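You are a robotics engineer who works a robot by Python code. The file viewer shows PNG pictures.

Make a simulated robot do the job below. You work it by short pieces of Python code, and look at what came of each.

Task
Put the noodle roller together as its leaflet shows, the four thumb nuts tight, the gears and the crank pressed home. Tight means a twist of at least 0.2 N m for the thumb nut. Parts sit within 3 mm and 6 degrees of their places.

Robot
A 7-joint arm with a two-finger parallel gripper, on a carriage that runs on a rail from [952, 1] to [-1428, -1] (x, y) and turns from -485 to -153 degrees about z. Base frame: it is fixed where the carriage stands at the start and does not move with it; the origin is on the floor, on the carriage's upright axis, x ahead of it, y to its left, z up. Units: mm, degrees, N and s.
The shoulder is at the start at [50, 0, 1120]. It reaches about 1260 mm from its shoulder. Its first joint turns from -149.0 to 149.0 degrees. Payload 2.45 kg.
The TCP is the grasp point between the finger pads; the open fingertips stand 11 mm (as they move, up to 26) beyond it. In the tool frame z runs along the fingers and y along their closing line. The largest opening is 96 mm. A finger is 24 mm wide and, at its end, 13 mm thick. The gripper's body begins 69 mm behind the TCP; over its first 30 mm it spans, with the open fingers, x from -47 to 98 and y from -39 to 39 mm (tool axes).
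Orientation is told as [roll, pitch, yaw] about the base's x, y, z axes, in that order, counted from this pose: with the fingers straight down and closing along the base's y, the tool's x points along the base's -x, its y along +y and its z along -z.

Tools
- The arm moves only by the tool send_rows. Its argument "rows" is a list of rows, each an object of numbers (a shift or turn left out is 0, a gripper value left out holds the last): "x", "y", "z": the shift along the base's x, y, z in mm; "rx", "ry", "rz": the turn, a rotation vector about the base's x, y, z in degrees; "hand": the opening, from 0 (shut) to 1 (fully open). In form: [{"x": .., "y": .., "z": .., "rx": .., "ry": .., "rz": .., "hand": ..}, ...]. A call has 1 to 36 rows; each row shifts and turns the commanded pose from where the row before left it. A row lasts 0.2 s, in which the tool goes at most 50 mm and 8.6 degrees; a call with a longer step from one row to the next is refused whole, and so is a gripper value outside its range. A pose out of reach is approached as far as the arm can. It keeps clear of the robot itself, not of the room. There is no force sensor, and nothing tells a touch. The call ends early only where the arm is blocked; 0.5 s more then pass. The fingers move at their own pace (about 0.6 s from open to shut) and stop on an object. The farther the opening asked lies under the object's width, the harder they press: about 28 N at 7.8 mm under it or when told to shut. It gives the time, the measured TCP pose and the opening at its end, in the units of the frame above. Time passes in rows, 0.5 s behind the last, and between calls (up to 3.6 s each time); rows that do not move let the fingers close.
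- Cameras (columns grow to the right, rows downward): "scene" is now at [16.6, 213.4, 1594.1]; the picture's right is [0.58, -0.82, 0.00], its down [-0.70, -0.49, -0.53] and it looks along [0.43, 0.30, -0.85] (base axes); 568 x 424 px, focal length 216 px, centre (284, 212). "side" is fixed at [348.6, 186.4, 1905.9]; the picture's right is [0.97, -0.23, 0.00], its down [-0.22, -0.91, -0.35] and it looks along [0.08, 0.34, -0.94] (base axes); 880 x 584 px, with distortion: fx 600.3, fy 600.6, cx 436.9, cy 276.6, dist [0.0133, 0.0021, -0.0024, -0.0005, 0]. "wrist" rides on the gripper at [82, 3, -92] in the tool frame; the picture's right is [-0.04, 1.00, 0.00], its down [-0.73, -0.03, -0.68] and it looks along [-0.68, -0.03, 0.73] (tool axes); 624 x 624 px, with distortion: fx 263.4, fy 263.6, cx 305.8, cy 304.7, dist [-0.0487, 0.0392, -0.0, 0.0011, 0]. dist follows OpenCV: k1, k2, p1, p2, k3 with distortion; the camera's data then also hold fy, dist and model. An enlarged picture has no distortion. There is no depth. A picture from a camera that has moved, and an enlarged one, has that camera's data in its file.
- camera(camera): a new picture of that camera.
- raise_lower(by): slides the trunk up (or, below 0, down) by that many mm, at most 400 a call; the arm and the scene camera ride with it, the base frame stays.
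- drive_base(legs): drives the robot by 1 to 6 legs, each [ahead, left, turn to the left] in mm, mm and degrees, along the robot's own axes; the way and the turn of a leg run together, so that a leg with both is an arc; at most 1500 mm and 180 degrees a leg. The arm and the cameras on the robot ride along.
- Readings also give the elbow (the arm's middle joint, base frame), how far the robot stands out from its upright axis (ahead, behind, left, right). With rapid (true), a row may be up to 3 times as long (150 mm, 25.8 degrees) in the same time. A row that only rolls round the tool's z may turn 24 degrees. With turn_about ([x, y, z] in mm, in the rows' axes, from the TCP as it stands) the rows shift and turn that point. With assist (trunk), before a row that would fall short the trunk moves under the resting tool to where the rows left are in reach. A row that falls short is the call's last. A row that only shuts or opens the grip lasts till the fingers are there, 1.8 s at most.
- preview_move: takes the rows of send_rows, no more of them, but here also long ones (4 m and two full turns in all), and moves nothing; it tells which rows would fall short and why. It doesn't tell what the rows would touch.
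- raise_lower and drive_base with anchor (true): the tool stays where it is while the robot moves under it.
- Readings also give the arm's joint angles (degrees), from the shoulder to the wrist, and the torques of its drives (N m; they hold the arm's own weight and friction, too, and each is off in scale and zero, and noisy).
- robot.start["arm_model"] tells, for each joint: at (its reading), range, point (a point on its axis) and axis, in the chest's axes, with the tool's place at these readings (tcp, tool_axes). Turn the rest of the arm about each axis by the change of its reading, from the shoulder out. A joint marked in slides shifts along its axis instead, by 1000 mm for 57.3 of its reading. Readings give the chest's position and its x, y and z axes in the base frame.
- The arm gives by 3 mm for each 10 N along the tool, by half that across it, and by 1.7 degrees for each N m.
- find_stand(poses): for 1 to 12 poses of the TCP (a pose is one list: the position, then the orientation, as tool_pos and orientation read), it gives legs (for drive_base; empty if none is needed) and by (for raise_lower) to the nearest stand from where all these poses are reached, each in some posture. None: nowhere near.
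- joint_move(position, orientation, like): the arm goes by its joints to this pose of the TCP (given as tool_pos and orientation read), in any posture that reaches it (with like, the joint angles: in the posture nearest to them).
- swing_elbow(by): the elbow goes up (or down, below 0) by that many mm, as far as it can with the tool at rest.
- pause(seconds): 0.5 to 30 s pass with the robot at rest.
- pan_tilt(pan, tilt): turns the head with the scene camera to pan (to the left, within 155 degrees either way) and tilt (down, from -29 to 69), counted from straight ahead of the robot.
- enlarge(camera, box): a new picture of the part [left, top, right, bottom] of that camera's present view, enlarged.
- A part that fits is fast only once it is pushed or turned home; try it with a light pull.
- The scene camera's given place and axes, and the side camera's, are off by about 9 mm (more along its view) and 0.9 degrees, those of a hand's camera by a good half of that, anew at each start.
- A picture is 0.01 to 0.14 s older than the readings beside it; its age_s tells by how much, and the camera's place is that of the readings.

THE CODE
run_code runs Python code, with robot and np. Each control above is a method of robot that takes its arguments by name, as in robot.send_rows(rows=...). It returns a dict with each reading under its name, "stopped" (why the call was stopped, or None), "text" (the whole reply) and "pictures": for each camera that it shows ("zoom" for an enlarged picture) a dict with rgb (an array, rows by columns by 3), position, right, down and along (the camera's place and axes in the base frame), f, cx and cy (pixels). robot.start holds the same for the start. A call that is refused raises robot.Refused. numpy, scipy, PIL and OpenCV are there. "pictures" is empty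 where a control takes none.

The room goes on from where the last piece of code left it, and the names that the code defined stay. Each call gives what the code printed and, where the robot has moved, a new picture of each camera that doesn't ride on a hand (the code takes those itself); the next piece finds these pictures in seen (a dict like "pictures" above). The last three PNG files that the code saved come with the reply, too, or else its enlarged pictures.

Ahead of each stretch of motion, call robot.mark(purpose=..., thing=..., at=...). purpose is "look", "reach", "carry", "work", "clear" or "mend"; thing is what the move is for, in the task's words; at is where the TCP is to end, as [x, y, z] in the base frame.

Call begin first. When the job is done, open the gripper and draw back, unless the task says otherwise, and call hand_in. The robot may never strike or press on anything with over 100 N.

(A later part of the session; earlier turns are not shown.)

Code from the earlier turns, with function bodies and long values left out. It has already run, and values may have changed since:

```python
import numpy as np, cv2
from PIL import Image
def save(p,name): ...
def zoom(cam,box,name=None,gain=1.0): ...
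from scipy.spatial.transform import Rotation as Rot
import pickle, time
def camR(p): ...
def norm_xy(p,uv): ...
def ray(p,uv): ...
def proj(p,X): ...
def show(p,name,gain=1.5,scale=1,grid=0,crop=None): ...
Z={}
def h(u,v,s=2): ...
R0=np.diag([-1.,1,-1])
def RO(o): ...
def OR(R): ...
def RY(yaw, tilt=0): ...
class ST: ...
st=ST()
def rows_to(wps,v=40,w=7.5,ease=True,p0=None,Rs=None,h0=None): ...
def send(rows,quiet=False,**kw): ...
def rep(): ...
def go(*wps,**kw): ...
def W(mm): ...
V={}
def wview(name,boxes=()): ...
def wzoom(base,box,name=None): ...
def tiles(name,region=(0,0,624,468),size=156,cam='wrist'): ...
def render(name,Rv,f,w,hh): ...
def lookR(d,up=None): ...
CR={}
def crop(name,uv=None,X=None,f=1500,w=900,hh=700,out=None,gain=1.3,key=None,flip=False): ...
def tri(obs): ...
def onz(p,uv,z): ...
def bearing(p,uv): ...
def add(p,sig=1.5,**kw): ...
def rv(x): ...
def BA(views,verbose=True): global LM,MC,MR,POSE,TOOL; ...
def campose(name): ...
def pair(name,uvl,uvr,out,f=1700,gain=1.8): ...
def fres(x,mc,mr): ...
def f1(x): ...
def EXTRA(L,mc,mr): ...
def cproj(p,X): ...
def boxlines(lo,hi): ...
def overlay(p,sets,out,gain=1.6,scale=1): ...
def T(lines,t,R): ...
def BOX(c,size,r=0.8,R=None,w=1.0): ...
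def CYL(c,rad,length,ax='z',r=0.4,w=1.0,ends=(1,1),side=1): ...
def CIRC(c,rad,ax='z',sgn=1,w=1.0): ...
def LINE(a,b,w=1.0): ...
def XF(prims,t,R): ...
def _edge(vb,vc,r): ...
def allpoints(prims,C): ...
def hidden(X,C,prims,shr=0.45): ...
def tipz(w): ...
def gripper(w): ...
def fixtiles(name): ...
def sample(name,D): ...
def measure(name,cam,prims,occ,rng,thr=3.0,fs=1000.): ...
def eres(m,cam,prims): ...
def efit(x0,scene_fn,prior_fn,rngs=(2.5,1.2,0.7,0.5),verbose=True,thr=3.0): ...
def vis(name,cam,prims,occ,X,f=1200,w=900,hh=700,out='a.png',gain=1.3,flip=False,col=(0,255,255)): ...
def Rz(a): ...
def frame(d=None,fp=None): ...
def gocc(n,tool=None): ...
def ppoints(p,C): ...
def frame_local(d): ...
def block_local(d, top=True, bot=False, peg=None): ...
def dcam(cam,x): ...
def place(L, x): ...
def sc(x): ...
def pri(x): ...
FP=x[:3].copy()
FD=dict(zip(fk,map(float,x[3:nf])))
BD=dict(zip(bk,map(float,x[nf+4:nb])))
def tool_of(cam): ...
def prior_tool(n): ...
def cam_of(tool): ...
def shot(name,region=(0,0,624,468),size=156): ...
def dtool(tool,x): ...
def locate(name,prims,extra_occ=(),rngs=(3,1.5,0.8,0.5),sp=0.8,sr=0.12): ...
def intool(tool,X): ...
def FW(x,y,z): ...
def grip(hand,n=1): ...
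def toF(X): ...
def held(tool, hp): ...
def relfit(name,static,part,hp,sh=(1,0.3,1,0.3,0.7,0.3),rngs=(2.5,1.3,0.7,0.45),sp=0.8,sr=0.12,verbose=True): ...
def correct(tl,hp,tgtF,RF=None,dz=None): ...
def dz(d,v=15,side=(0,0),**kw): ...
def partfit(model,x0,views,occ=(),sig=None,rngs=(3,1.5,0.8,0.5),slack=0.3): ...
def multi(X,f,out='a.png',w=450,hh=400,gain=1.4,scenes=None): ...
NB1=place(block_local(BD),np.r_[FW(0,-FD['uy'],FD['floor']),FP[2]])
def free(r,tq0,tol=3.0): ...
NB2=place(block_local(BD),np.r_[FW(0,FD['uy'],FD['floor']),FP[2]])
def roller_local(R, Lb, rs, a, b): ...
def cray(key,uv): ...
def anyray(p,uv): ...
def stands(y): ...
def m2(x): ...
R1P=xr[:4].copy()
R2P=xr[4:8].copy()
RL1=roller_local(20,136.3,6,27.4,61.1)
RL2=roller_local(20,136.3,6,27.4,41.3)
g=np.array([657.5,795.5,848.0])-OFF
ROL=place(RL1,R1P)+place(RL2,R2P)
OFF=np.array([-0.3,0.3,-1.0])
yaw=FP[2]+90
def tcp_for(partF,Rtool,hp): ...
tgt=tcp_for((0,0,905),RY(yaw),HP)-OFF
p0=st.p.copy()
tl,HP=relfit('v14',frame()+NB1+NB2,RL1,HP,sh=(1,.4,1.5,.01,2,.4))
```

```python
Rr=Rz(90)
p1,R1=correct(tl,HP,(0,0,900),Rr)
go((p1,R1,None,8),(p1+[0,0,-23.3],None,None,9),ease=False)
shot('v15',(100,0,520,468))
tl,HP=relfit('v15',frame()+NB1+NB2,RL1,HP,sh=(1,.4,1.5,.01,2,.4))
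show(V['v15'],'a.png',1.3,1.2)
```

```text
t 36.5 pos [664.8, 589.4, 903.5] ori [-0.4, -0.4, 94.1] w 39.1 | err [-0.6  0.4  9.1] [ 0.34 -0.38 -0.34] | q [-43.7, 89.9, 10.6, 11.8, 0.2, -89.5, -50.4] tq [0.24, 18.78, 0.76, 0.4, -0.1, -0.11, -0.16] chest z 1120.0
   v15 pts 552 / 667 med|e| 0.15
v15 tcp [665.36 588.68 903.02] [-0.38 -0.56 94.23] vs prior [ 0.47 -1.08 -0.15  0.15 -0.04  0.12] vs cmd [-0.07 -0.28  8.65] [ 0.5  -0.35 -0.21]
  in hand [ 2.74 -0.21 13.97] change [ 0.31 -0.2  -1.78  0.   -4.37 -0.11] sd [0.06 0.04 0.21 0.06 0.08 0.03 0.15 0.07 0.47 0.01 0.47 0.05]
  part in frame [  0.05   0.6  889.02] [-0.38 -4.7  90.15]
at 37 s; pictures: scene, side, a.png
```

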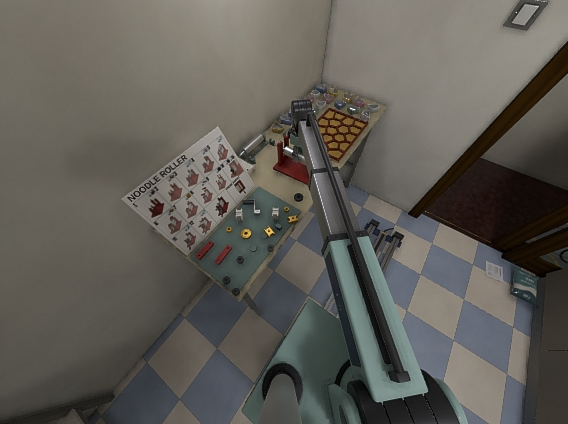

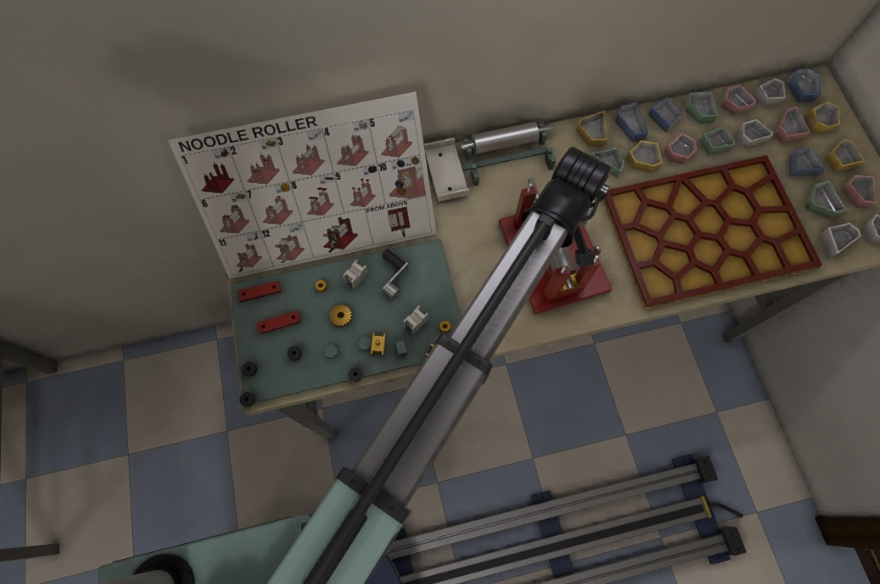

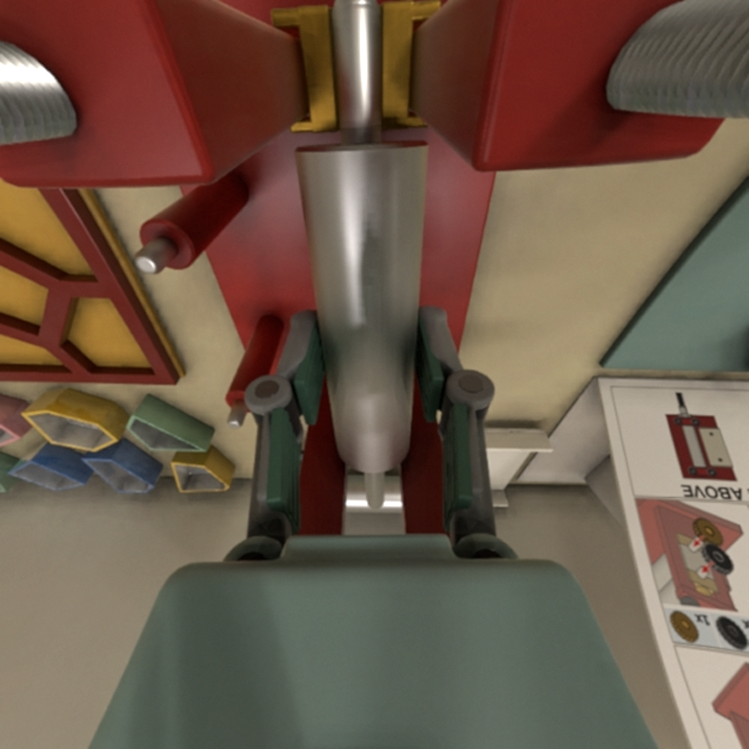

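```python
tl,HP2=relfit('v15',frame()+NB1+NB2,RL1,HP,sh=(2,.4,3,.01,6,.4),rngs=(4,2.5,1.3,0.7,0.45))
vis(*st.scene,held(tl,HP2)[0]+[0,-25,0],f=480,w=800,hh=800,out='a.png');
p=zoom('scene',[265,125,320,175]); show(p,'b.png',1.7,2)
# far block from the views that saw it
occF=[dict(p,w=0) for p in frame()]
xb=partfit(lambda x:place(block_local(BD),x),np.r_[FW(0,FD['uy'],FD['floor']),FP[2],0,0],['v12','v13'],occ=occF,sig=[1,1,1,2,2,2],slack=0.15); print('far block',toF(xb).round(2),xb[3]-FP[2])
xa=partfit(lambda x:place(block_local(BD),x),np.r_[FW(0,-FD['uy'],FD['floor']),FP[2],0,0],['v9','v11','v14'],occ=occF,sig=[1,1,1,2,2,2],slack=0.15); print('near block',toF(xa).round(2),xa[3]-FP[2])
```

```text
v15 pts 562 / 672 med|e| 0.13
v15 tcp [665.36 588.68 903.02] [-0.38 -0.56 94.23] vs prior [ 0.47 -1.09 -0.15  0.15 -0.04  0.12] vs cmd [-0.08 -0.29  8.65] [ 0.5  -0.35 -0.21]
  in hand [ 1.34  0.01 16.11] change [-1.4   0.22  2.14 -0.   -1.7   0.14] sd [0.06 0.04 0.21 0.06 0.08 0.03 0.15 0.06 0.29 0.01 0.2  0.04]
  part in frame [ -0.16   2.02 886.9 ] [-0.38 -6.41 90.03]
   v12 pts 231 / 262 med|e| 0.14
   v13 pts 62 / 76 med|e| 0.09
fit [659.92 667.4  860.24   2.42   1.19   0.96] sd [0.4  0.44 0.4  0.4  0.32 0.36] slack [-0.  0. -0.  0. -0.  0.]
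far block [ -0.04  82.1  860.24] -1.688609526194075
   v9 pts 281 / 281 med|e| 0.10
   v11 pts 234 / 235 med|e| 0.09
   v14 pts 147 / 163 med|e| 0.09
fit [671.87 503.82 860.27   4.51  -0.82  -0.87] sd [0.13 0.14 0.17 0.15 0.26 0.23] slack [ 0.   0.  -0.  -0.  -0.1  0.   0.   0.1  0. ]
near block [  0.15 -81.92 860.27] 0.39906612594122315
at 37 s; pictures: a.png, b.png
```

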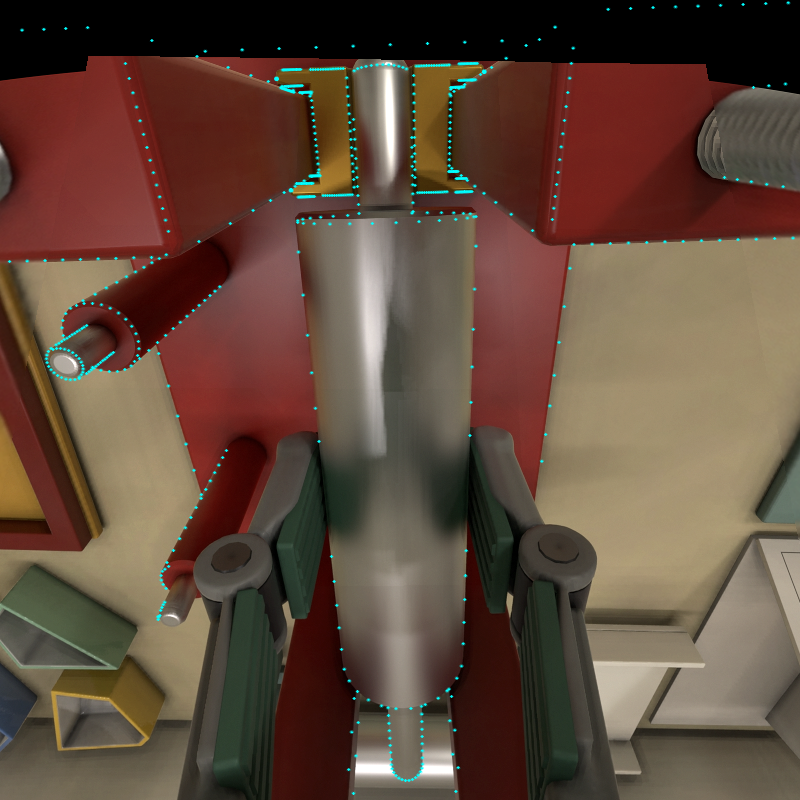

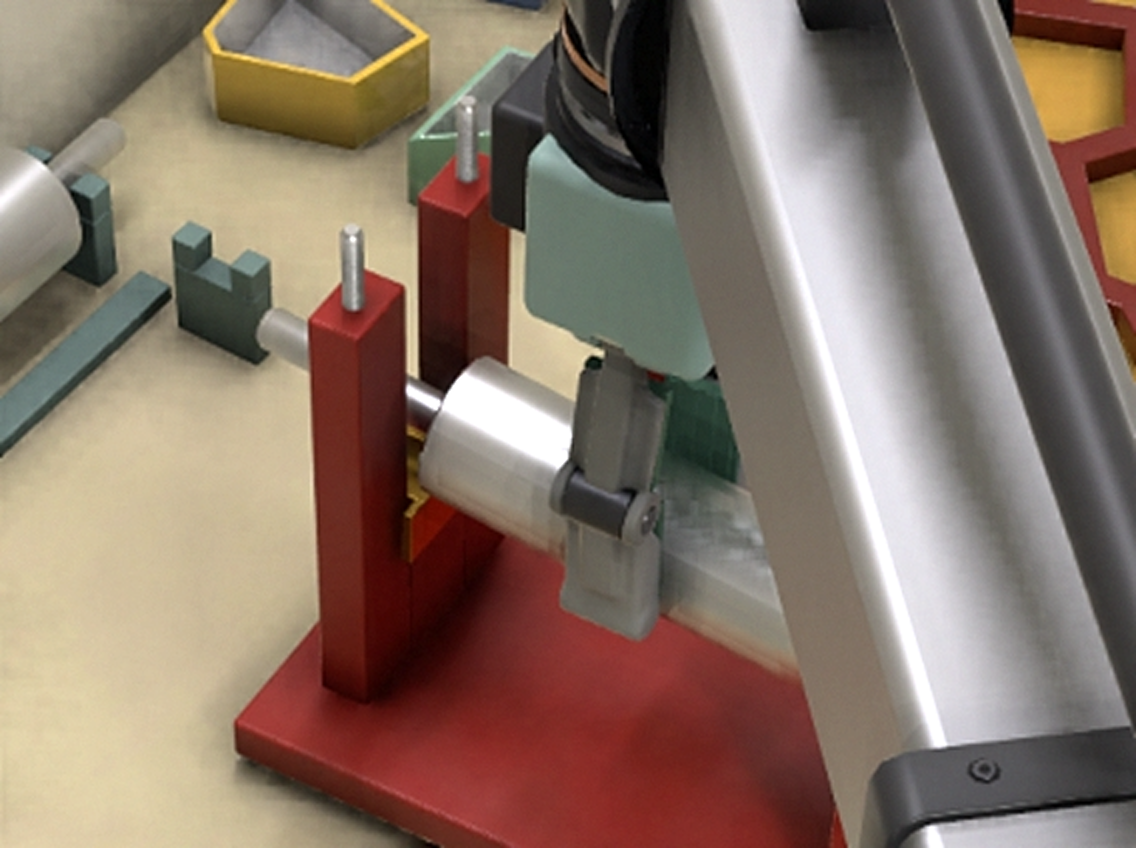

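```python
gv=['v1','v2','v4','v5','v6','v9','v10','v11','v12','v14']
fk2=[k for k in FD]
HELD={'v4':dict(BOX((0,0,22),(43,25,20),w=0)),'v5':0,'v6':0,'v9':0,'v10':0,'v11':0}
def heldocc(n):
    t,R=TOOL[n]
    if n in('v4','v5','v6','v9','v10','v11'): return XF([BOX((0,0,24),(43,25,24),w=0)],t,R)
    if n=='v14': return XF([CYL((2.4,0,15.8),20,138,'x',w=0),CYL((-14,0,15.8),6,226,'x',w=0)],t,R)
    return []
OC={n:gocc(n)+heldocc(n)+([dict(BOX(FW(0,s*FD['uy'],869),(42,24,18),R=Rz(FP[2]),w=0)) for s in(-1,1)] if n not in('v1','v2','v4','v5') else []) for n in gv}
PT={n:prior_tool(n) for n in gv}
nf=3+len(fk2)
x0=np.r_[FP,[FD[k] for k in fk2],np.zeros(6),np.concatenate([np.r_[TOOL[n][0]-PT[n][0],np.degrees(Rot.from_matrix(TOOL[n][1]@PT[n][1].T).as_rotvec())] for n in gv])]
def sc(x):
    pr=frame(dict(zip(fk2,x[3:nf])),x[:3]); mc=MC+x[nf:nf+3]; mr=rv(x[nf+3:nf+6])@MR; out=[]
    for i,n in enumerate(gv):
        t,R=dtool(PT[n],x[nf+6+6*i:nf+12+6*i]); out.append((n,(t+R@mc,R@mr),pr,OC[n]))
    return out
def pri(x): return [(x[:nf]-x0[:nf])/3,x[nf:nf+6]/[0.7,0.3,1.0,0.1,0.3,0.15],x[nf+6:]/np.tile([.6,.6,.6,.08,.08,.08],len(gv))]
t0=time.time(); x,sd=efit(x0,sc,pri,rngs=(1.2,0.6)); print(time.time()-t0)
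print(x[:3].round(2),{k:(round(float(a),2),round(float(b),2)) for k,a,b in zip(fk2,x[3:nf],sd[3:nf])})
print('mount',x[nf:nf+6].round(2),sd[nf:nf+6].round(2)); print(x[nf+6:].reshape(-1,6).round(2)); XG=x.copy(); SG=sc(x)
vis(*SG[-1],FW(0,-82,950),f=450,w=1100,hh=450,out='a.png');
crop('v12',X=R1P[:3]+[-68,0,0],f=1500,w=700,hh=300,key='k1');crop('v12',X=R1P[:3]+[68,0,10],f=2400,w=700,hh=400,key='k2'); show(dict(rgb=np.vstack([CR['k1']['rgb'],CR['k2']['rgb']])),'b.png',1.4)
```

```text
v1 pts 625 / 650 med|e| 0.16
   v2 pts 450 / 469 med|e| 0.14
   v4 pts 505 / 557 med|e| 0.09
   v5 pts 498 / 553 med|e| 0.08
   v6 pts 255 / 282 med|e| 0.05
   v9 pts 472 / 520 med|e| 0.07
   v10 pts 281 / 321 med|e| 0.06
   v11 pts 252 / 273 med|e| 0.07
   v12 pts 105 / 108 med|e| 0.07
   v14 pts 337 / 373 med|e| 0.05
21.544939279556274
[665.87 585.7    4.22] {'px': (159.06, 0.31), 'py': (208.95, 0.34), 'pcx': (15.02, 0.12), 'pz': (817.81, 0.85), 'pt': (14.28, 0.35), 'uy': (81.8, 0.13), 'slot': (30.4, 0.1), 'pw': (24.42, 0.07), 'pth': (15.66, 0.05), 'top': (952.24, 0.79), 'floor': (860.48, 0.82), 'sx': (29.0, 0.08), 'stud': (975.92, 0.81), 'sr': (2.96, 0.02), 'qx': (67.85, 0.12), 'qy': (41.9, 0.08), 'qr': (8.83, 0.03), 'qz': (887.42, 0.81), 'pin': (901.48, 0.83), 'pr': (3.97, 0.03)}
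mount [ 0.23 -0.19  0.    0.01 -0.11 -0.04] [0.39 0.25 0.78 0.03 0.04 0.08]
[[-0.51  0.24 -0.27  0.02  0.02 -0.04]
 [ 0.15 -0.02 -0.27 -0.02  0.    0.03]
 [ 0.24 -0.09 -0.47  0.05  0.01  0.01]
 [-0.42 -0.13  0.05 -0.03 -0.04 -0.03]
 [ 0.14 -0.66 -0.45 -0.02 -0.03  0.06]
 [-0.16 -0.19  0.2   0.03  0.   -0.04]
 [ 0.21  0.17  0.19  0.05  0.    0.01]
 [-0.37  0.68 -0.12 -0.    0.03 -0.  ]
 [ 0.15 -0.32  0.57 -0.04 -0.01  0.01]
 [ 0.56  0.32  0.58 -0.   -0.04  0.03]]
at 37 s; pictures: a.png, b.png
```

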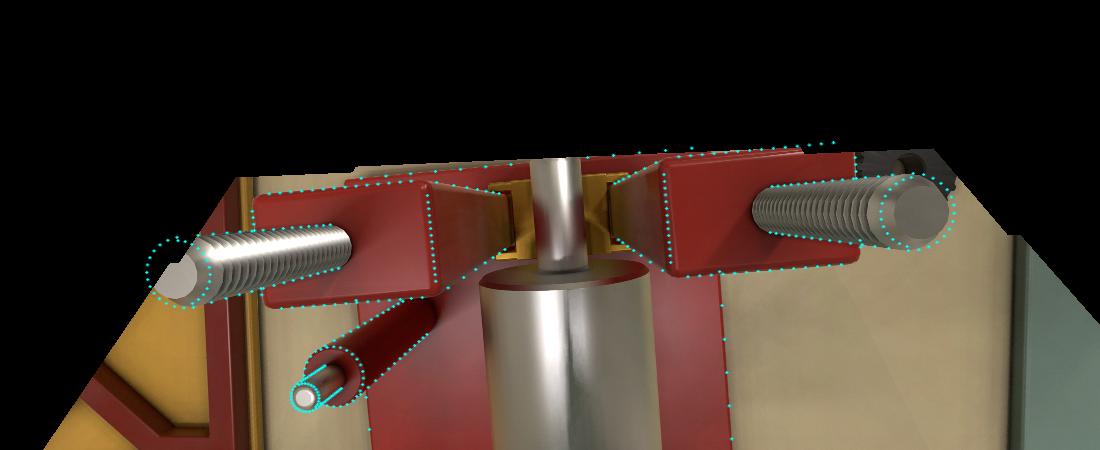

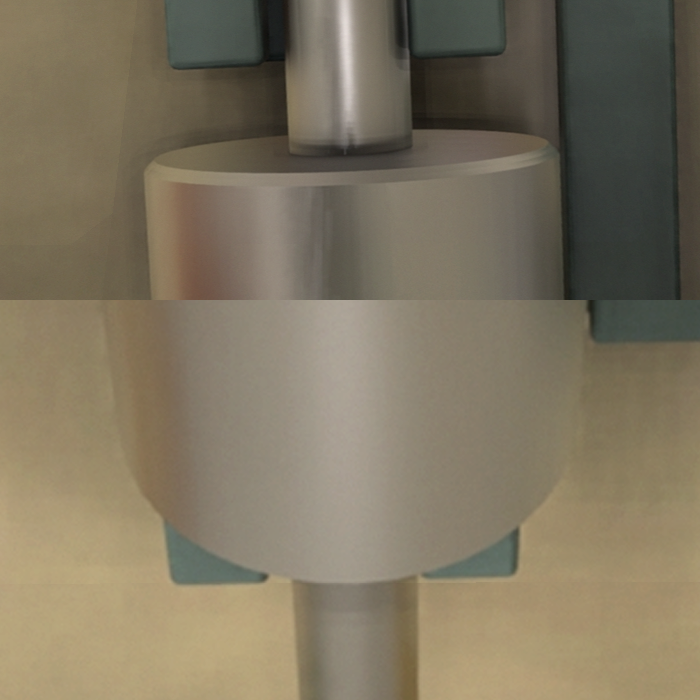

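```python
FP=XG[:3].copy(); FD=dict(zip(fk2,map(float,XG[3:nf]))); MC=MC+XG[nf:nf+3]; MR=rv(XG[nf+3:nf+6])@MR
for n,cam,_,_ in SG: POSE[n]=cam; TOOL[n]=tool_of(cam)
NB1=place(block_local(BD),np.r_[FW(0,-FD['uy'],FD['floor']),FP[2]]); NB2=place(block_local(BD),np.r_[FW(0,FD['uy'],FD['floor']),FP[2]])
RL1=roller_local(20,137.0,6,27.0,60.7); RL2=roller_local(20,137.0,6,27.0,41.0)
for L_ in(RL1,RL2): L_[0]['r']=1.8
tl,HP=relfit('v15',frame()+NB1+NB2,RL1,HP2,sh=(1,.4,1,.01,1,.4))
robot.mark(purpose='mend',thing='long-shafted roller',at=list(map(float,FW(0,2,893))))
t,R=held(tl,HP); c=toF(t)
# commanded pose without load: true = cmd + (0,-0.3,-1.7)
Rt=tl[1]; pA=FW(0,-1.1,c[2]+0.7)-Rt@HP[0]-np.array([0,-0.3,-1.7])
pit=Rot.from_matrix(Rz(FP[2]+90).T@R).as_euler('xyz',degrees=True)[1]; print('pitch',pit)
ax=Rz(FP[2]+90)@np.array([0,1.,0]); dR=rv(-pit*ax)
pB=FW(0,-0.3,876.3)-dR@Rt@HP[0]-np.array([0,-0.3,-1.0])
print(st.p,pA,pB)
RA=Rt@V['v14']['Rt'].T@V['v14']['cR']; RA=st.R
go((st.p+[0,0,pA[2]-st.p[2]],None,None,6),ease=False,quiet=True) if False else None
go((np.array([st.p[0],st.p[1],pA[2]]),None,None,11),(pA,None,None,3),(pB,dR@st.R,None,4),ease=False,w=2.5)
shot('v16',(100,0,520,468))
tl,HP=relfit('v16',frame()+NB1+NB2,RL1,HP,sh=(2,.4,2,.01,4,.4),rngs=(4,2.5,1.3,0.7,0.45))
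p=zoom('scene',[265,125,320,175]); show(p,'b.png',1.7,1.3)
```

```text
v15 pts 579 / 662 med|e| 0.12
v15 tcp [665.16 588.86 903.37] [-0.32 -0.43 94.24] vs prior [ 0.27 -0.91  0.19  0.02  0.01  0.13] vs cmd [-0.27 -0.11  9.  ] [ 0.37 -0.3  -0.2 ]
  in hand [ 1.44 -0.11 15.86] change [ 0.1  -0.12 -0.25  0.   -0.09 -0.02] sd [0.06 0.04 0.19 0.05 0.07 0.03 0.18 0.05 0.27 0.01 0.19 0.04]
  part in frame [ -0.28   1.88 887.49] [-0.31 -6.36 89.94]
pitch -6.364063039902726
[665.43759283 588.96836808 894.37043962] [665.66212845 586.20619986 905.76615712] [665.47430585 588.75043542 892.92762622]
t 38.2 pos [665.0, 590.5, 892.6] ori [0.0, 6.2, 94.3] w 39.1 | err [-0.5  1.7 -0.3] [ 0.08 -0.03 -0.13] | q [-45.0, 89.2, 11.1, 12.3, -4.8, -93.3, -49.3] tq [1.49, 37.12, -0.16, -0.53, -0.49, -0.29, -0.12] chest z 1120.3
   v16 pts 628 / 706 med|e| 0.12
v16 tcp [665.45 590.09 892.79] [-0.04  6.21 94.38] vs prior [ 0.53 -1.01  0.   -0.01 -0.04  0.13] vs cmd [-0.02  1.34 -0.13] [ 0.07 -0.06 -0.05]
  in hand [ 1.9  -0.16 15.9 ] change [ 0.47 -0.06  0.03  0.   -0.28 -0.04] sd [0.05 0.05 0.1  0.06 0.07 0.03 0.14 0.07 0.26 0.01 0.17 0.05]
  part in frame [  0.09   0.79 877.2 ] [-0.04  0.   90.09]
at 38 s; pictures: scene, side, b.png
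```

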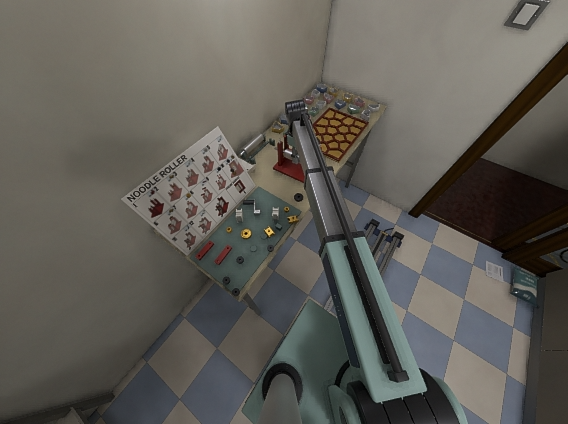

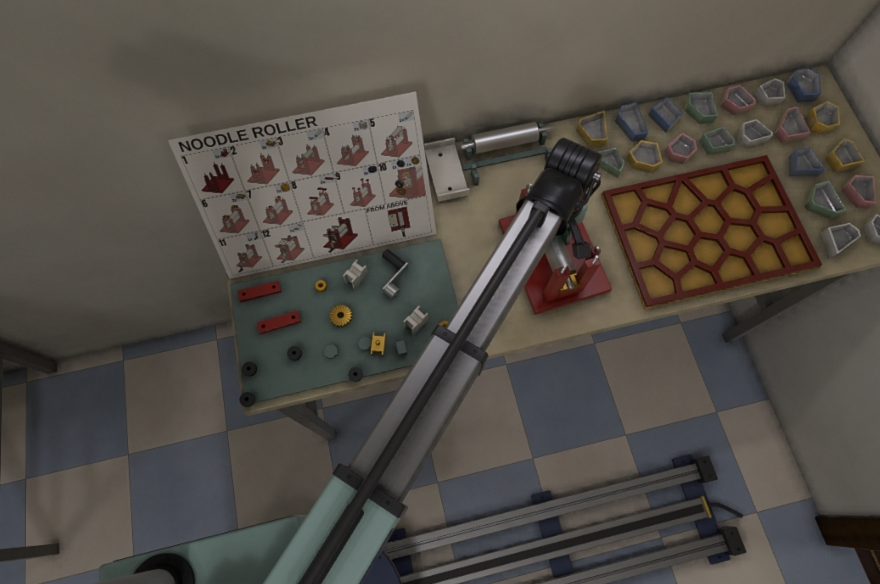

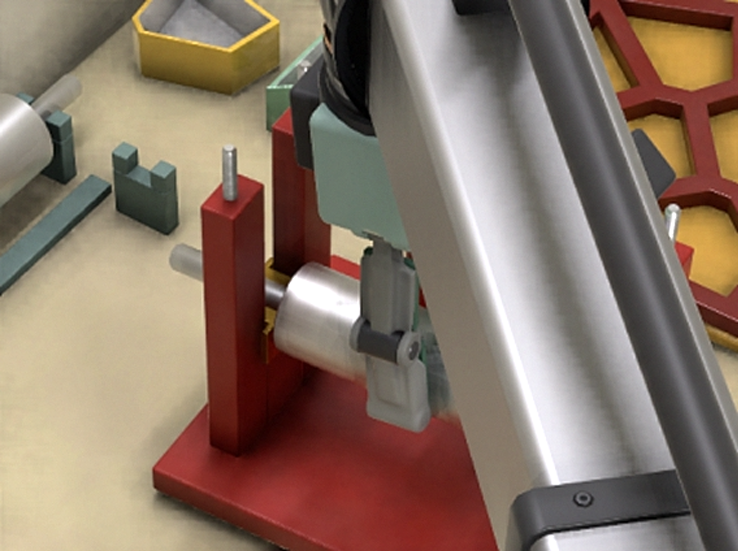

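```python
robot.mark(purpose='carry',thing='long-shafted roller',at=list(map(float,FW(0,3.5,892.5))))
send([dict(y=-0.9),dict(z=-1.5)])
shot('v17',(100,0,520,468))
tl,HP=relfit('v17',frame()+NB1+NB2,RL1,HP,sh=(1,.4,1,.01,1,.4))
MD=dict(BD,H=41.0)
# white blocks, rough from side picture
for k,(p,uvs) in dict(m1=(Z['s_b'],[(446,128),(535,38),(583,80),(496,170)]),m2=(Z['s_c'],[(84,268),(163,180),(214,214),(137,305)])).items():
    pts=np.array([onz(p,uv,850) for uv in uvs]); d=(pts[1]-pts[0])+(pts[2]-pts[3]); print(k,pts.mean(0).round(1),np.degrees(np.arctan2(d[1],d[0])).round(1),np.linalg.norm(d)/2)
print(tri([(Z['s_b'],(446,128)),(Z['c_r'],h(570,592))]),tri([(Z['s_b'],(583,80)),(Z['c_r'],h(636,507))]),tri([(Z['s_c'],(163,180)),(Z['c_r'],h(137,529))]))
```

```text
t 38.7 pos [665.3, 588.5, 892.8] ori [0.0, 6.2, 94.3] w 39.1 | err [-0.2  0.6  1.4] [ 0.08 -0.03 -0.13] | q [-45.0, 89.2, 11.0, 12.3, -4.7, -93.3, -49.4] tq [2.53, 35.76, -0.54, -0.99, -0.55, -0.13, -0.1] chest z 1120.3
   v17 pts 658 / 714 med|e| 0.10
v17 tcp [665.49 589.05 892.67] [ 0.03  6.24 94.35] vs prior [ 0.39 -0.15 -0.12 -0.03  0.    0.06] vs cmd [0.01 1.2  1.24] [ 0.04  0.   -0.09]
  in hand [ 1.91 -0.15 15.78] change [ 0.    0.01 -0.11 -0.    0.05  0.  ] sd [0.05 0.04 0.09 0.06 0.07 0.03 0.13 0.08 0.26 0.01 0.17 0.05]
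  part in frame [  0.02  -0.25 877.18] [ 0.03  0.08 90.04]
m1 [383.6 512.3 850. ] 33.7 39.49993198737612
m2 [291.2 630.4 850. ] 39.1 38.43590160955403
(array([360.88254285, 508.03654152, 858.09059527]), [0.81, 0.81]) (array([405.87092129, 514.87012065, 848.6045975 ]), [0.36, 0.36]) (array([299.37226309, 650.07951251, 849.55869119]), [0.26, 0.26])
at 39 s; pictures: scene, side, 365_zoom.png, 366_zoom.png, 367_zoom.png
```

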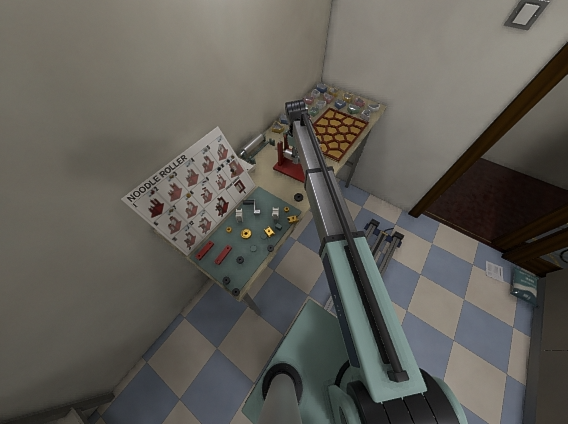

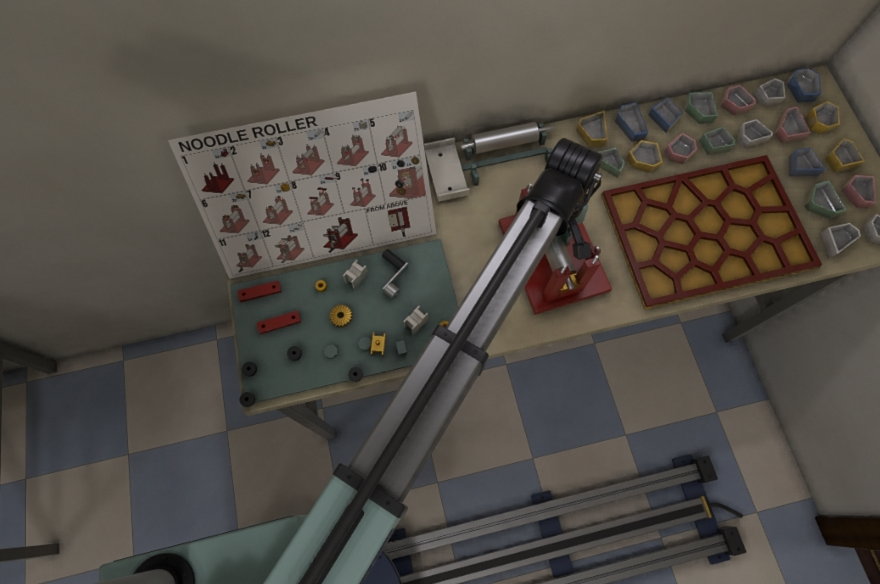

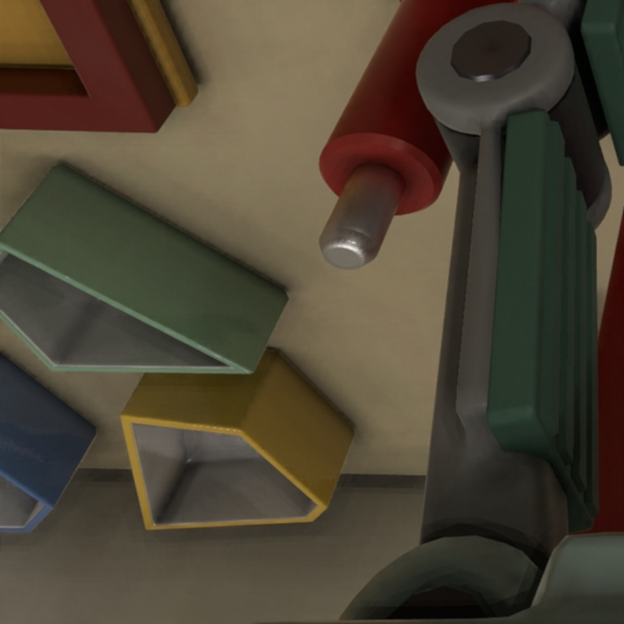

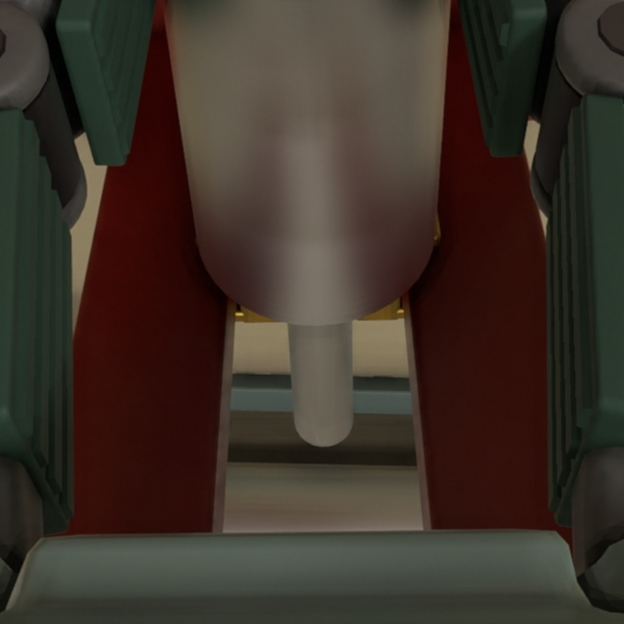

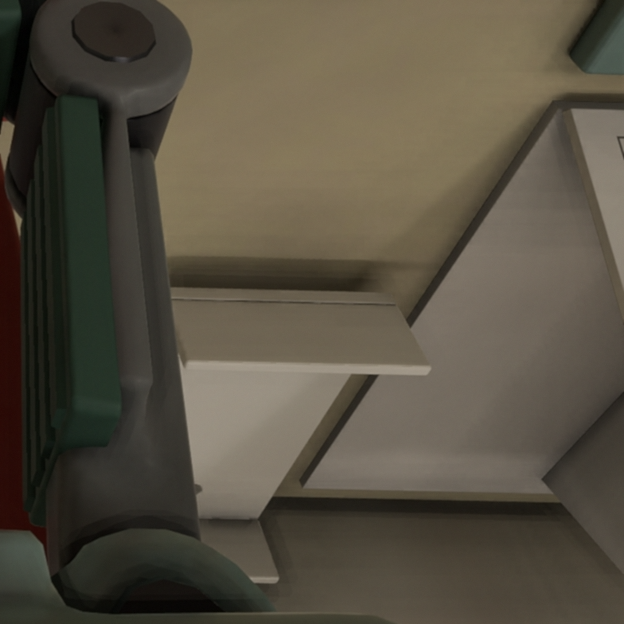

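```python
robot.mark(purpose='clear',thing='long-shafted roller',at=list(map(float,FW(0,0,1010))))
grip(W(50))
ROLL1=place(RL1,np.r_[FW(0,-0.25,877.15),FP[2]+90])
def mm(x): 
    d=dict(BD,H=x[8],L=x[9],T=x[10],bl=x[11]); return place(block_local(d),x[:4])+place(block_local(d),x[4:8])
xm=partfit(mm,[383.6,512.3,808.8,33.7,291.2,630.4,808.8,39.1,41,BD['L'],BD['T'],BD['bl']],['side','scene'],sig=[2,2,.5,3]*2+[2,.5,.5,.5],rngs=(2.5,1.5,1.0))
M1=xm[:4].copy(); M2=xm[4:8].copy(); MD=dict(BD,H=xm[8])
ims=[vis(*s_,M[:3]+[0,0,20],f=5*np.linalg.norm(s_[1][0]-M[:3]),w=320,hh=340,out=None) for M in(M1,M2) for s_ in st.scenes]
Image.fromarray(np.hstack(ims)).save('a.png')
```

```text
t 39.5 pos [664.8, 590.1, 891.5] ori [0.0, 6.2, 94.3] w 49.6 | err [-0.7  2.2  0.1] [ 0.08 -0.03 -0.13] | q [-45.0, 89.1, 11.0, 12.3, -4.7, -93.2, -49.3] tq [2.07, 31.63, -0.09, -0.31, -0.37, -0.11, -0.14] chest z 1120.3
   side pts 929 / 932 med|e| 0.19
   scene pts 929 / 929 med|e| 0.16
fit [383.5  512.75 808.75  33.58 290.85 630.4  808.9   39.8   40.    41.74  23.41  28.93] sd [0.55 0.57 0.42 0.19 0.54 0.61 0.42 0.19 0.36 0.13 0.08 0.16] slack [ 0.2 -0.1 -0.2 -0.2  0.   0.2]
at 40 s; pictures: scene, side, a.png
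```

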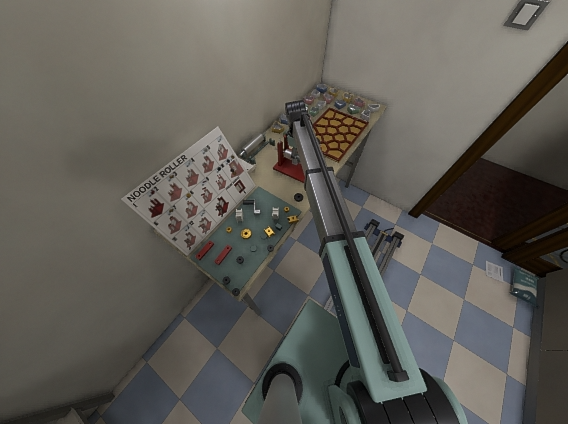

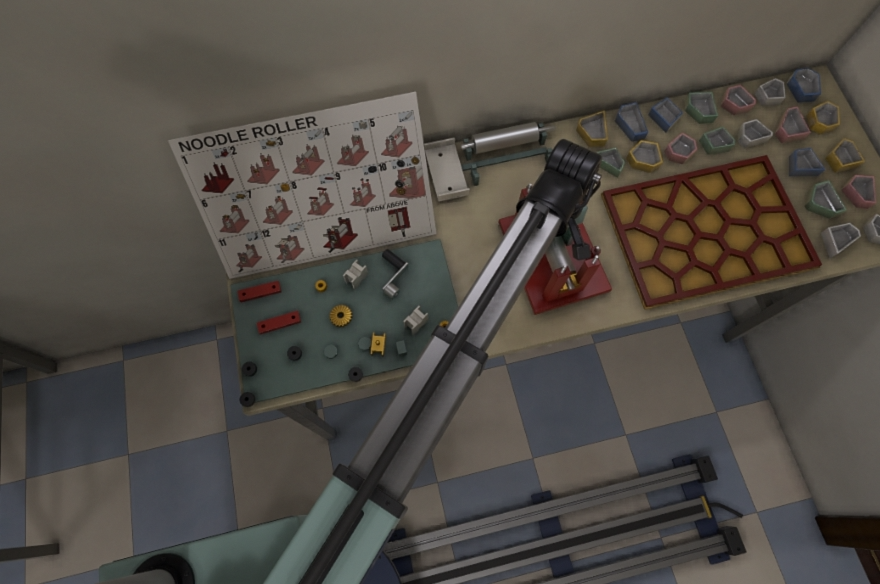

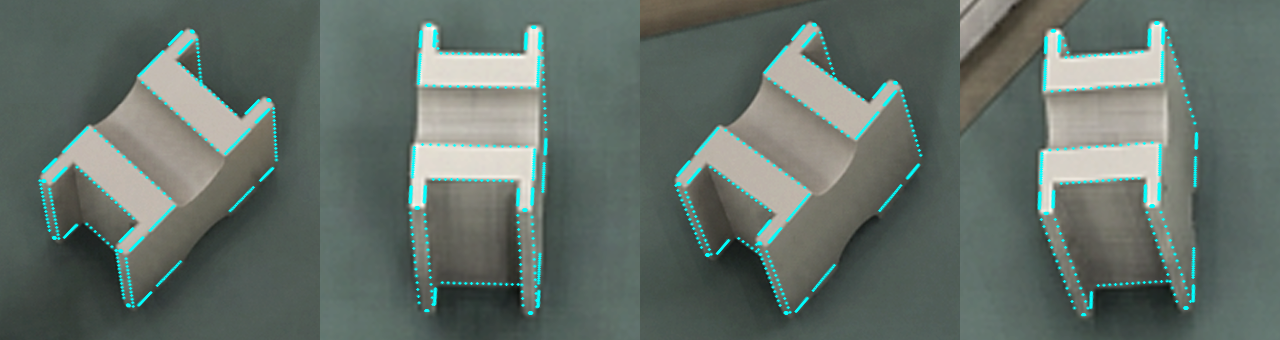

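```python
OFF=np.array([-0.3,0.8,0])
g=np.array([M1[0],M1[1],808.8+51])-OFF
robot.mark(purpose='reach',thing='first middle block',at=list(map(float,g)))
p0=st.p.copy()
go((p0+[0,2,70],None,None,30),([630,585,985],RY(88),None),([450,530,965],RY(M1[3]+8),W(40)),(g+[0,0,55],RY(M1[3]),None),(g,None,None,22))
shot('v18',(0,0,624,468))
tl=locate('v18',place(block_local(MD),M1)); print(intool(tl,M1))
vis('v18',POSE['v18'],place(block_local(MD),M1),gocc('v18'),M1[:3]+[0,0,20],f=700,w=900,hh=600,out='a.png');
```

```text
t 43.2 pos [385.5, 514.8, 860.6] ori [-0.2, -0.2, 33.6] w 39.6 | err [1.7 2.8 0.8] [-0.06 -0.28  0.02] | q [-57.1, 85.9, 3.9, 5.0, -0.3, -85.8, 23.5] tq [1.14, 21.22, -1.43, -1.63, -0.2, 0.05, -0.18] chest z 1120.3
   v18 pts 371 / 410 med|e| 0.08
v18 tcp [384.93 515.91 858.67] [-0.2  -0.2  33.64] vs prior [-0.14  0.64 -1.57 -0.02  0.01  0.03] sd [0.15 0.1  0.2  0.1  0.11 0.09] vs cmd [ 1.14  3.96 -1.13] [-0.06 -0.27  0.05]
[ 3.1192325  -1.66599187 49.91540744]
at 43 s; pictures: scene, side, a.png
```

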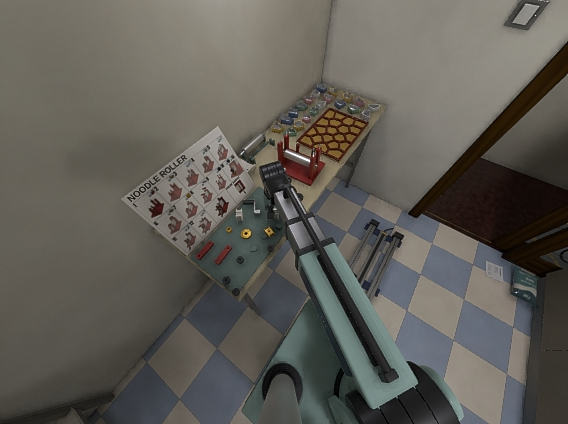

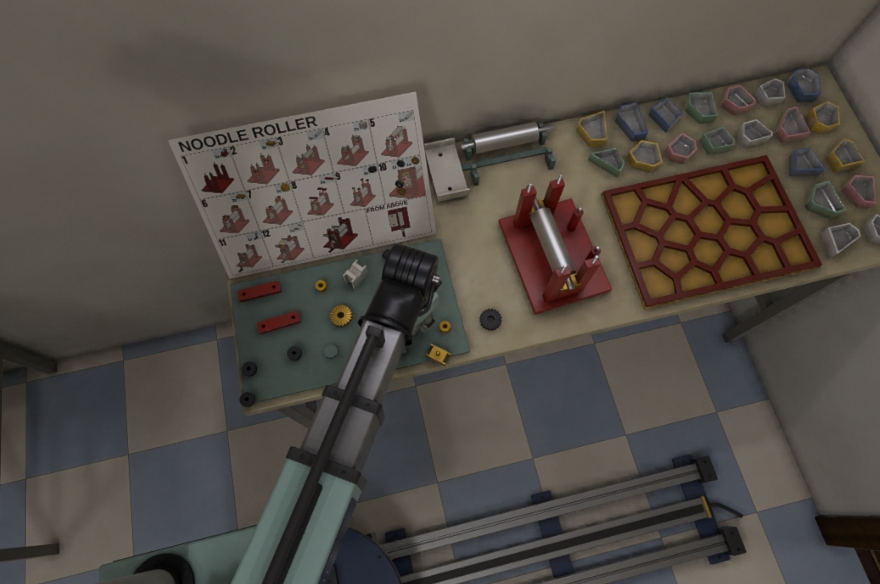

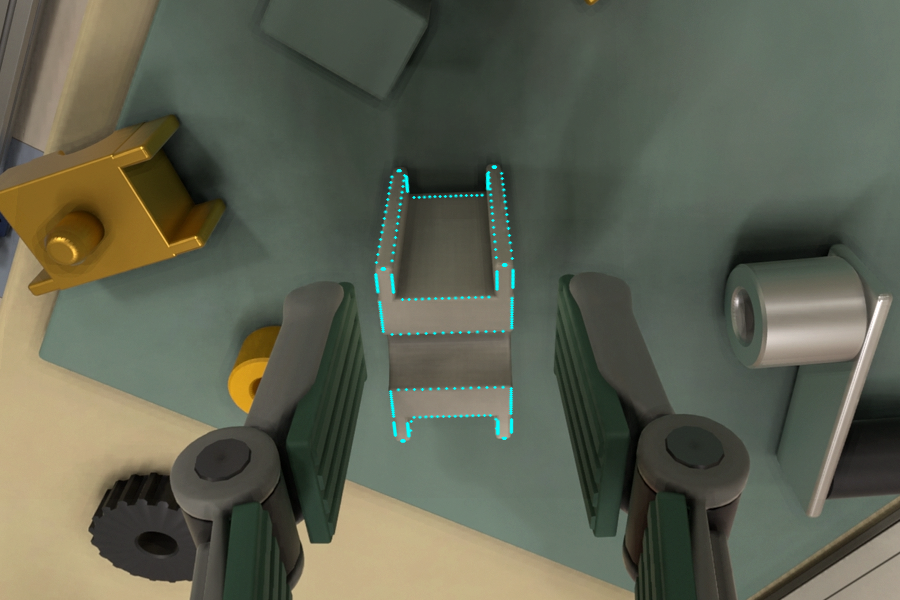

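```python
e=tl[1]@(intool(tl,M1)*[1,1,0])
send([dict(x=float(e[0]),y=float(e[1]),hand=W(36)),dict(hand=W(33))],quiet=True); grip(0)
HP=(np.array([0,0,50.0]),R0.T.copy())
OFF=np.array([-0.4,0.3,0.4])
tgt=FW(0,-FD['uy']-0.3,959+50)-OFF
robot.mark(purpose='carry',thing='first middle block',at=list(map(float,FW(0,-FD['uy'],928))))
p0=st.p.copy()
go((p0+[0,0,45],None,None,30),([480,510,1010],RY(20),None),([600,504,1043],RY(FP[2]),None),([tgt[0]-6,tgt[1],1040],None,None),(tgt,None,None,20))
shot('v19'); ASM=frame()+NB1+NB2+ROLL1
tl,HP=relfit('v19',ASM,block_local(MD),HP,sh=(1.5,.3,1.5,.3,.7,.3))
vis(*st.scene,held(tl,HP)[0]+[0,0,10],f=1500,w=600,hh=700,out='a.png');
```

```text
t 44.7 pos [382.2, 511.6, 860.0] ori [-0.2, -0.2, 33.6] w 24.1 | err [0.1 2.8 0.2] [-0.06 -0.28  0.02] | q [-57.0, 85.9, 3.8, 4.9, -0.3, -85.7, 23.4] tq [1.88, 21.71, -1.69, -2.01, -0.24, -0.03, -0.16] chest z 1120.3
t 47.9 pos [672.2, 505.0, 1007.7] ori [-0.1, 0.0, 4.1] w 24.1 | err [-0.1  1.5 -0.9] [-0.1  -0.01 -0.12] | q [-39.1, 97.4, 9.5, 10.5, 0.0, -97.5, 34.9] tq [0.83, 29.7, 3.87, 3.27, -0.26, 0.07, -0.16] chest z 1120.3
   v19 pts 1186 / 1312 med|e| 0.12
v19 tcp [ 671.93  505.06 1007.93] [ 0.01 -0.01  4.23] vs prior [-0.4  -0.13  0.14  0.05 -0.03  0.1 ] vs cmd [-0.39  1.53 -0.67] [ 0.01 -0.01  0.01]
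  in hand [-0.31 -0.09 49.3 ] change [-0.31 -0.09 -0.7  -0.12 -0.04 -0.09] sd [0.12 0.07 0.13 0.03 0.04 0.03 0.28 0.09 0.23 0.14 0.27 0.13]
  part in frame [  0.43 -80.96 958.64] [ 0.13 -0.05  0.1 ]
at 48 s; pictures: scene, side, a.png
```

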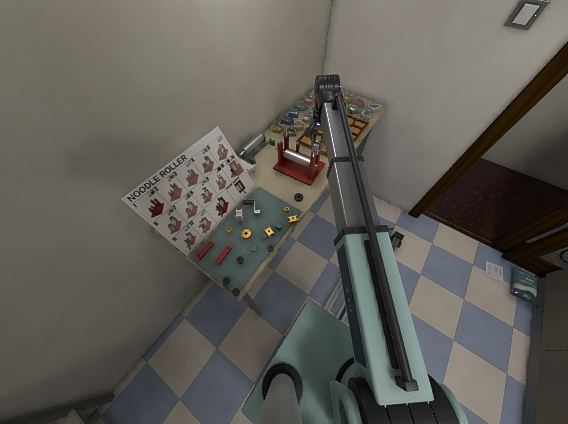

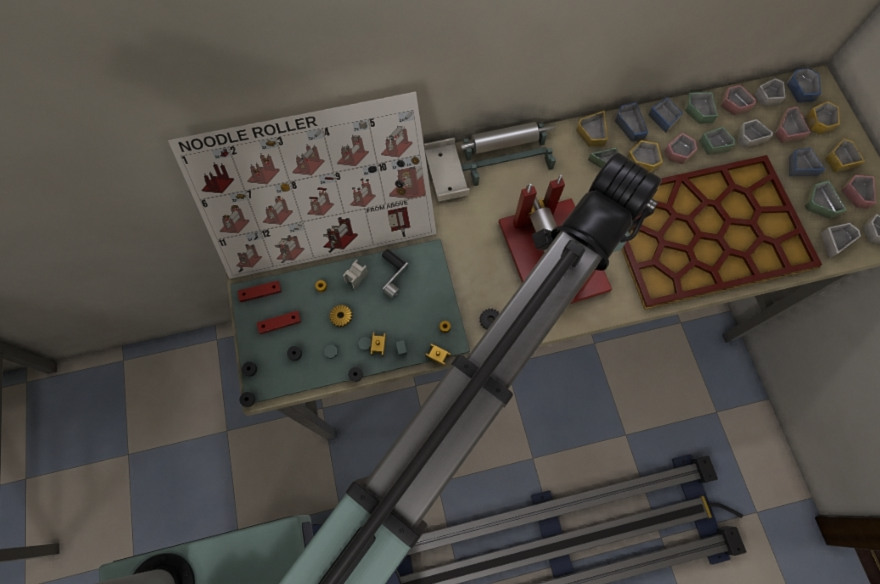

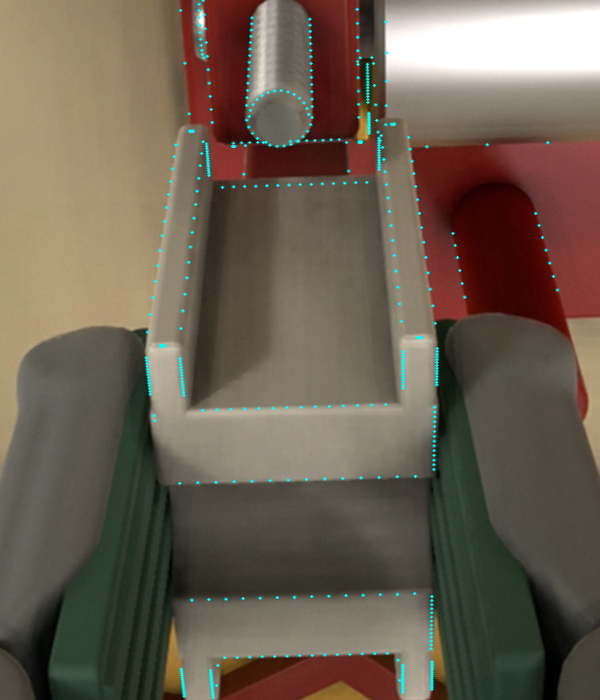

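```python
def relfit2(name,static,partfn,d0,dsig,hp,sh=(1,0.3,1,0.3,0.7,0.3),rngs=(2.5,1.3,0.7,0.45)):
    t0=prior_tool(name); d0=np.array(d0,float)
    def un(x): return dtool(t0,x[:6]),dtool(hp,x[6:12])
    def sc(x):
        tl,h_=un(x); return [(name,cam_of(tl),static+XF(partfn(d0+x[12:]),*held(tl,h_)),gocc(name,tl))]
    x,sd=efit(np.zeros(12+len(d0)),sc,lambda x:[x[:3]/0.8,x[3:6]/0.12,x[6:12]/np.array(sh),x[12:]/np.array(dsig)],rngs=rngs)
    tl,h_=un(x); TOOL[name]=tl; POSE[name]=cam_of(tl); t,R=held(tl,h_)
    print(name,'tcp',tl[0].round(2),'in hand',h_[0].round(2),'change',x[6:12].round(2),'dims',(d0+x[12:]).round(2),'sd',sd[6:].round(2))
    print('  part in frame',toF(t).round(2),Rot.from_matrix(Rz(FP[2]).T@R).as_euler('xyz',degrees=True).round(2))
    st.scene=sc(x)[0]; return tl,h_,d0+x[12:]
tl,HP,dd=relfit2('v19',ASM,lambda d:block_local(dict(MD,H=d[0],gr=d[1])),[41,6.67],[1.5,.5],(np.array([0,0,50.5]),R0.T.copy()),sh=(1,.3,1.5,.2,.3,.3))
MD=dict(MD,H=float(dd[0]),gr=float(dd[1]))
def enter(tl,HP,yF,name,part,static,z0=955.5,d=10):
    tq0=st.last['joint torques'][1]
    p1,R1=correct(tl,HP,(0,yF,z0))
    r=go((p1,R1,None,10),(p1+[0,0,-d],None,None,5),ease=False)
    shot(name,(130,60,490,400)); tl,HP=relfit(name,static,part,HP,sh=(.5,.2,.5,.2,.5,.2))
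    return free(r,tq0),tl,HP
ok,tl,HP=enter(tl,HP,-FD['uy']-0.2,'v20',block_local(MD),ASM)
vis(*st.scene,held(tl,HP)[0]+[0,0,10],f=1200,w=500,hh=600,out='a.png');
```

```text
v19 pts 1225 / 1311 med|e| 0.11
v19 tcp [ 671.93  505.06 1007.93] in hand [-0.29 -0.09 50.87] change [-0.29 -0.09  0.37 -0.11 -0.07 -0.07] dims [41.62  6.52] sd [0.23 0.08 0.48 0.12 0.2  0.12 0.35 0.1 ]
  part in frame [  0.4  -80.96 957.07] [ 0.11 -0.08  0.08]
t 49.0 pos [671.1, 503.3, 996.8] ori [-0.1, 0.0, 4.1] w 24.1 | err [-1.   0.7 -0.2] [ 0.02 -0.08 -0.04] | q [-39.0, 96.7, 9.4, 10.4, 0.0, -96.7, 34.9] tq [1.68, 29.74, 3.71, 2.63, -0.21, 0.06, -0.16] chest z 1120.3
   v20 pts 801 / 898 med|e| 0.09
v20 tcp [671.7  503.9  996.47] [0.1  0.03 4.21] vs prior [ 0.37  0.33 -0.19  0.14  0.04  0.09] vs cmd [-0.35  1.34 -0.56] [ 0.22 -0.03  0.06]
  in hand [-0.35 -0.09 50.94] change [-0.06 -0.    0.07  0.   -0.06 -0.02] sd [0.17 0.07 0.23 0.04 0.06 0.04 0.19 0.07 0.19 0.11 0.2  0.11]
  part in frame [  0.11 -82.01 945.53] [ 0.2  -0.09  0.08]
at 49 s; pictures: scene, side, a.png
```

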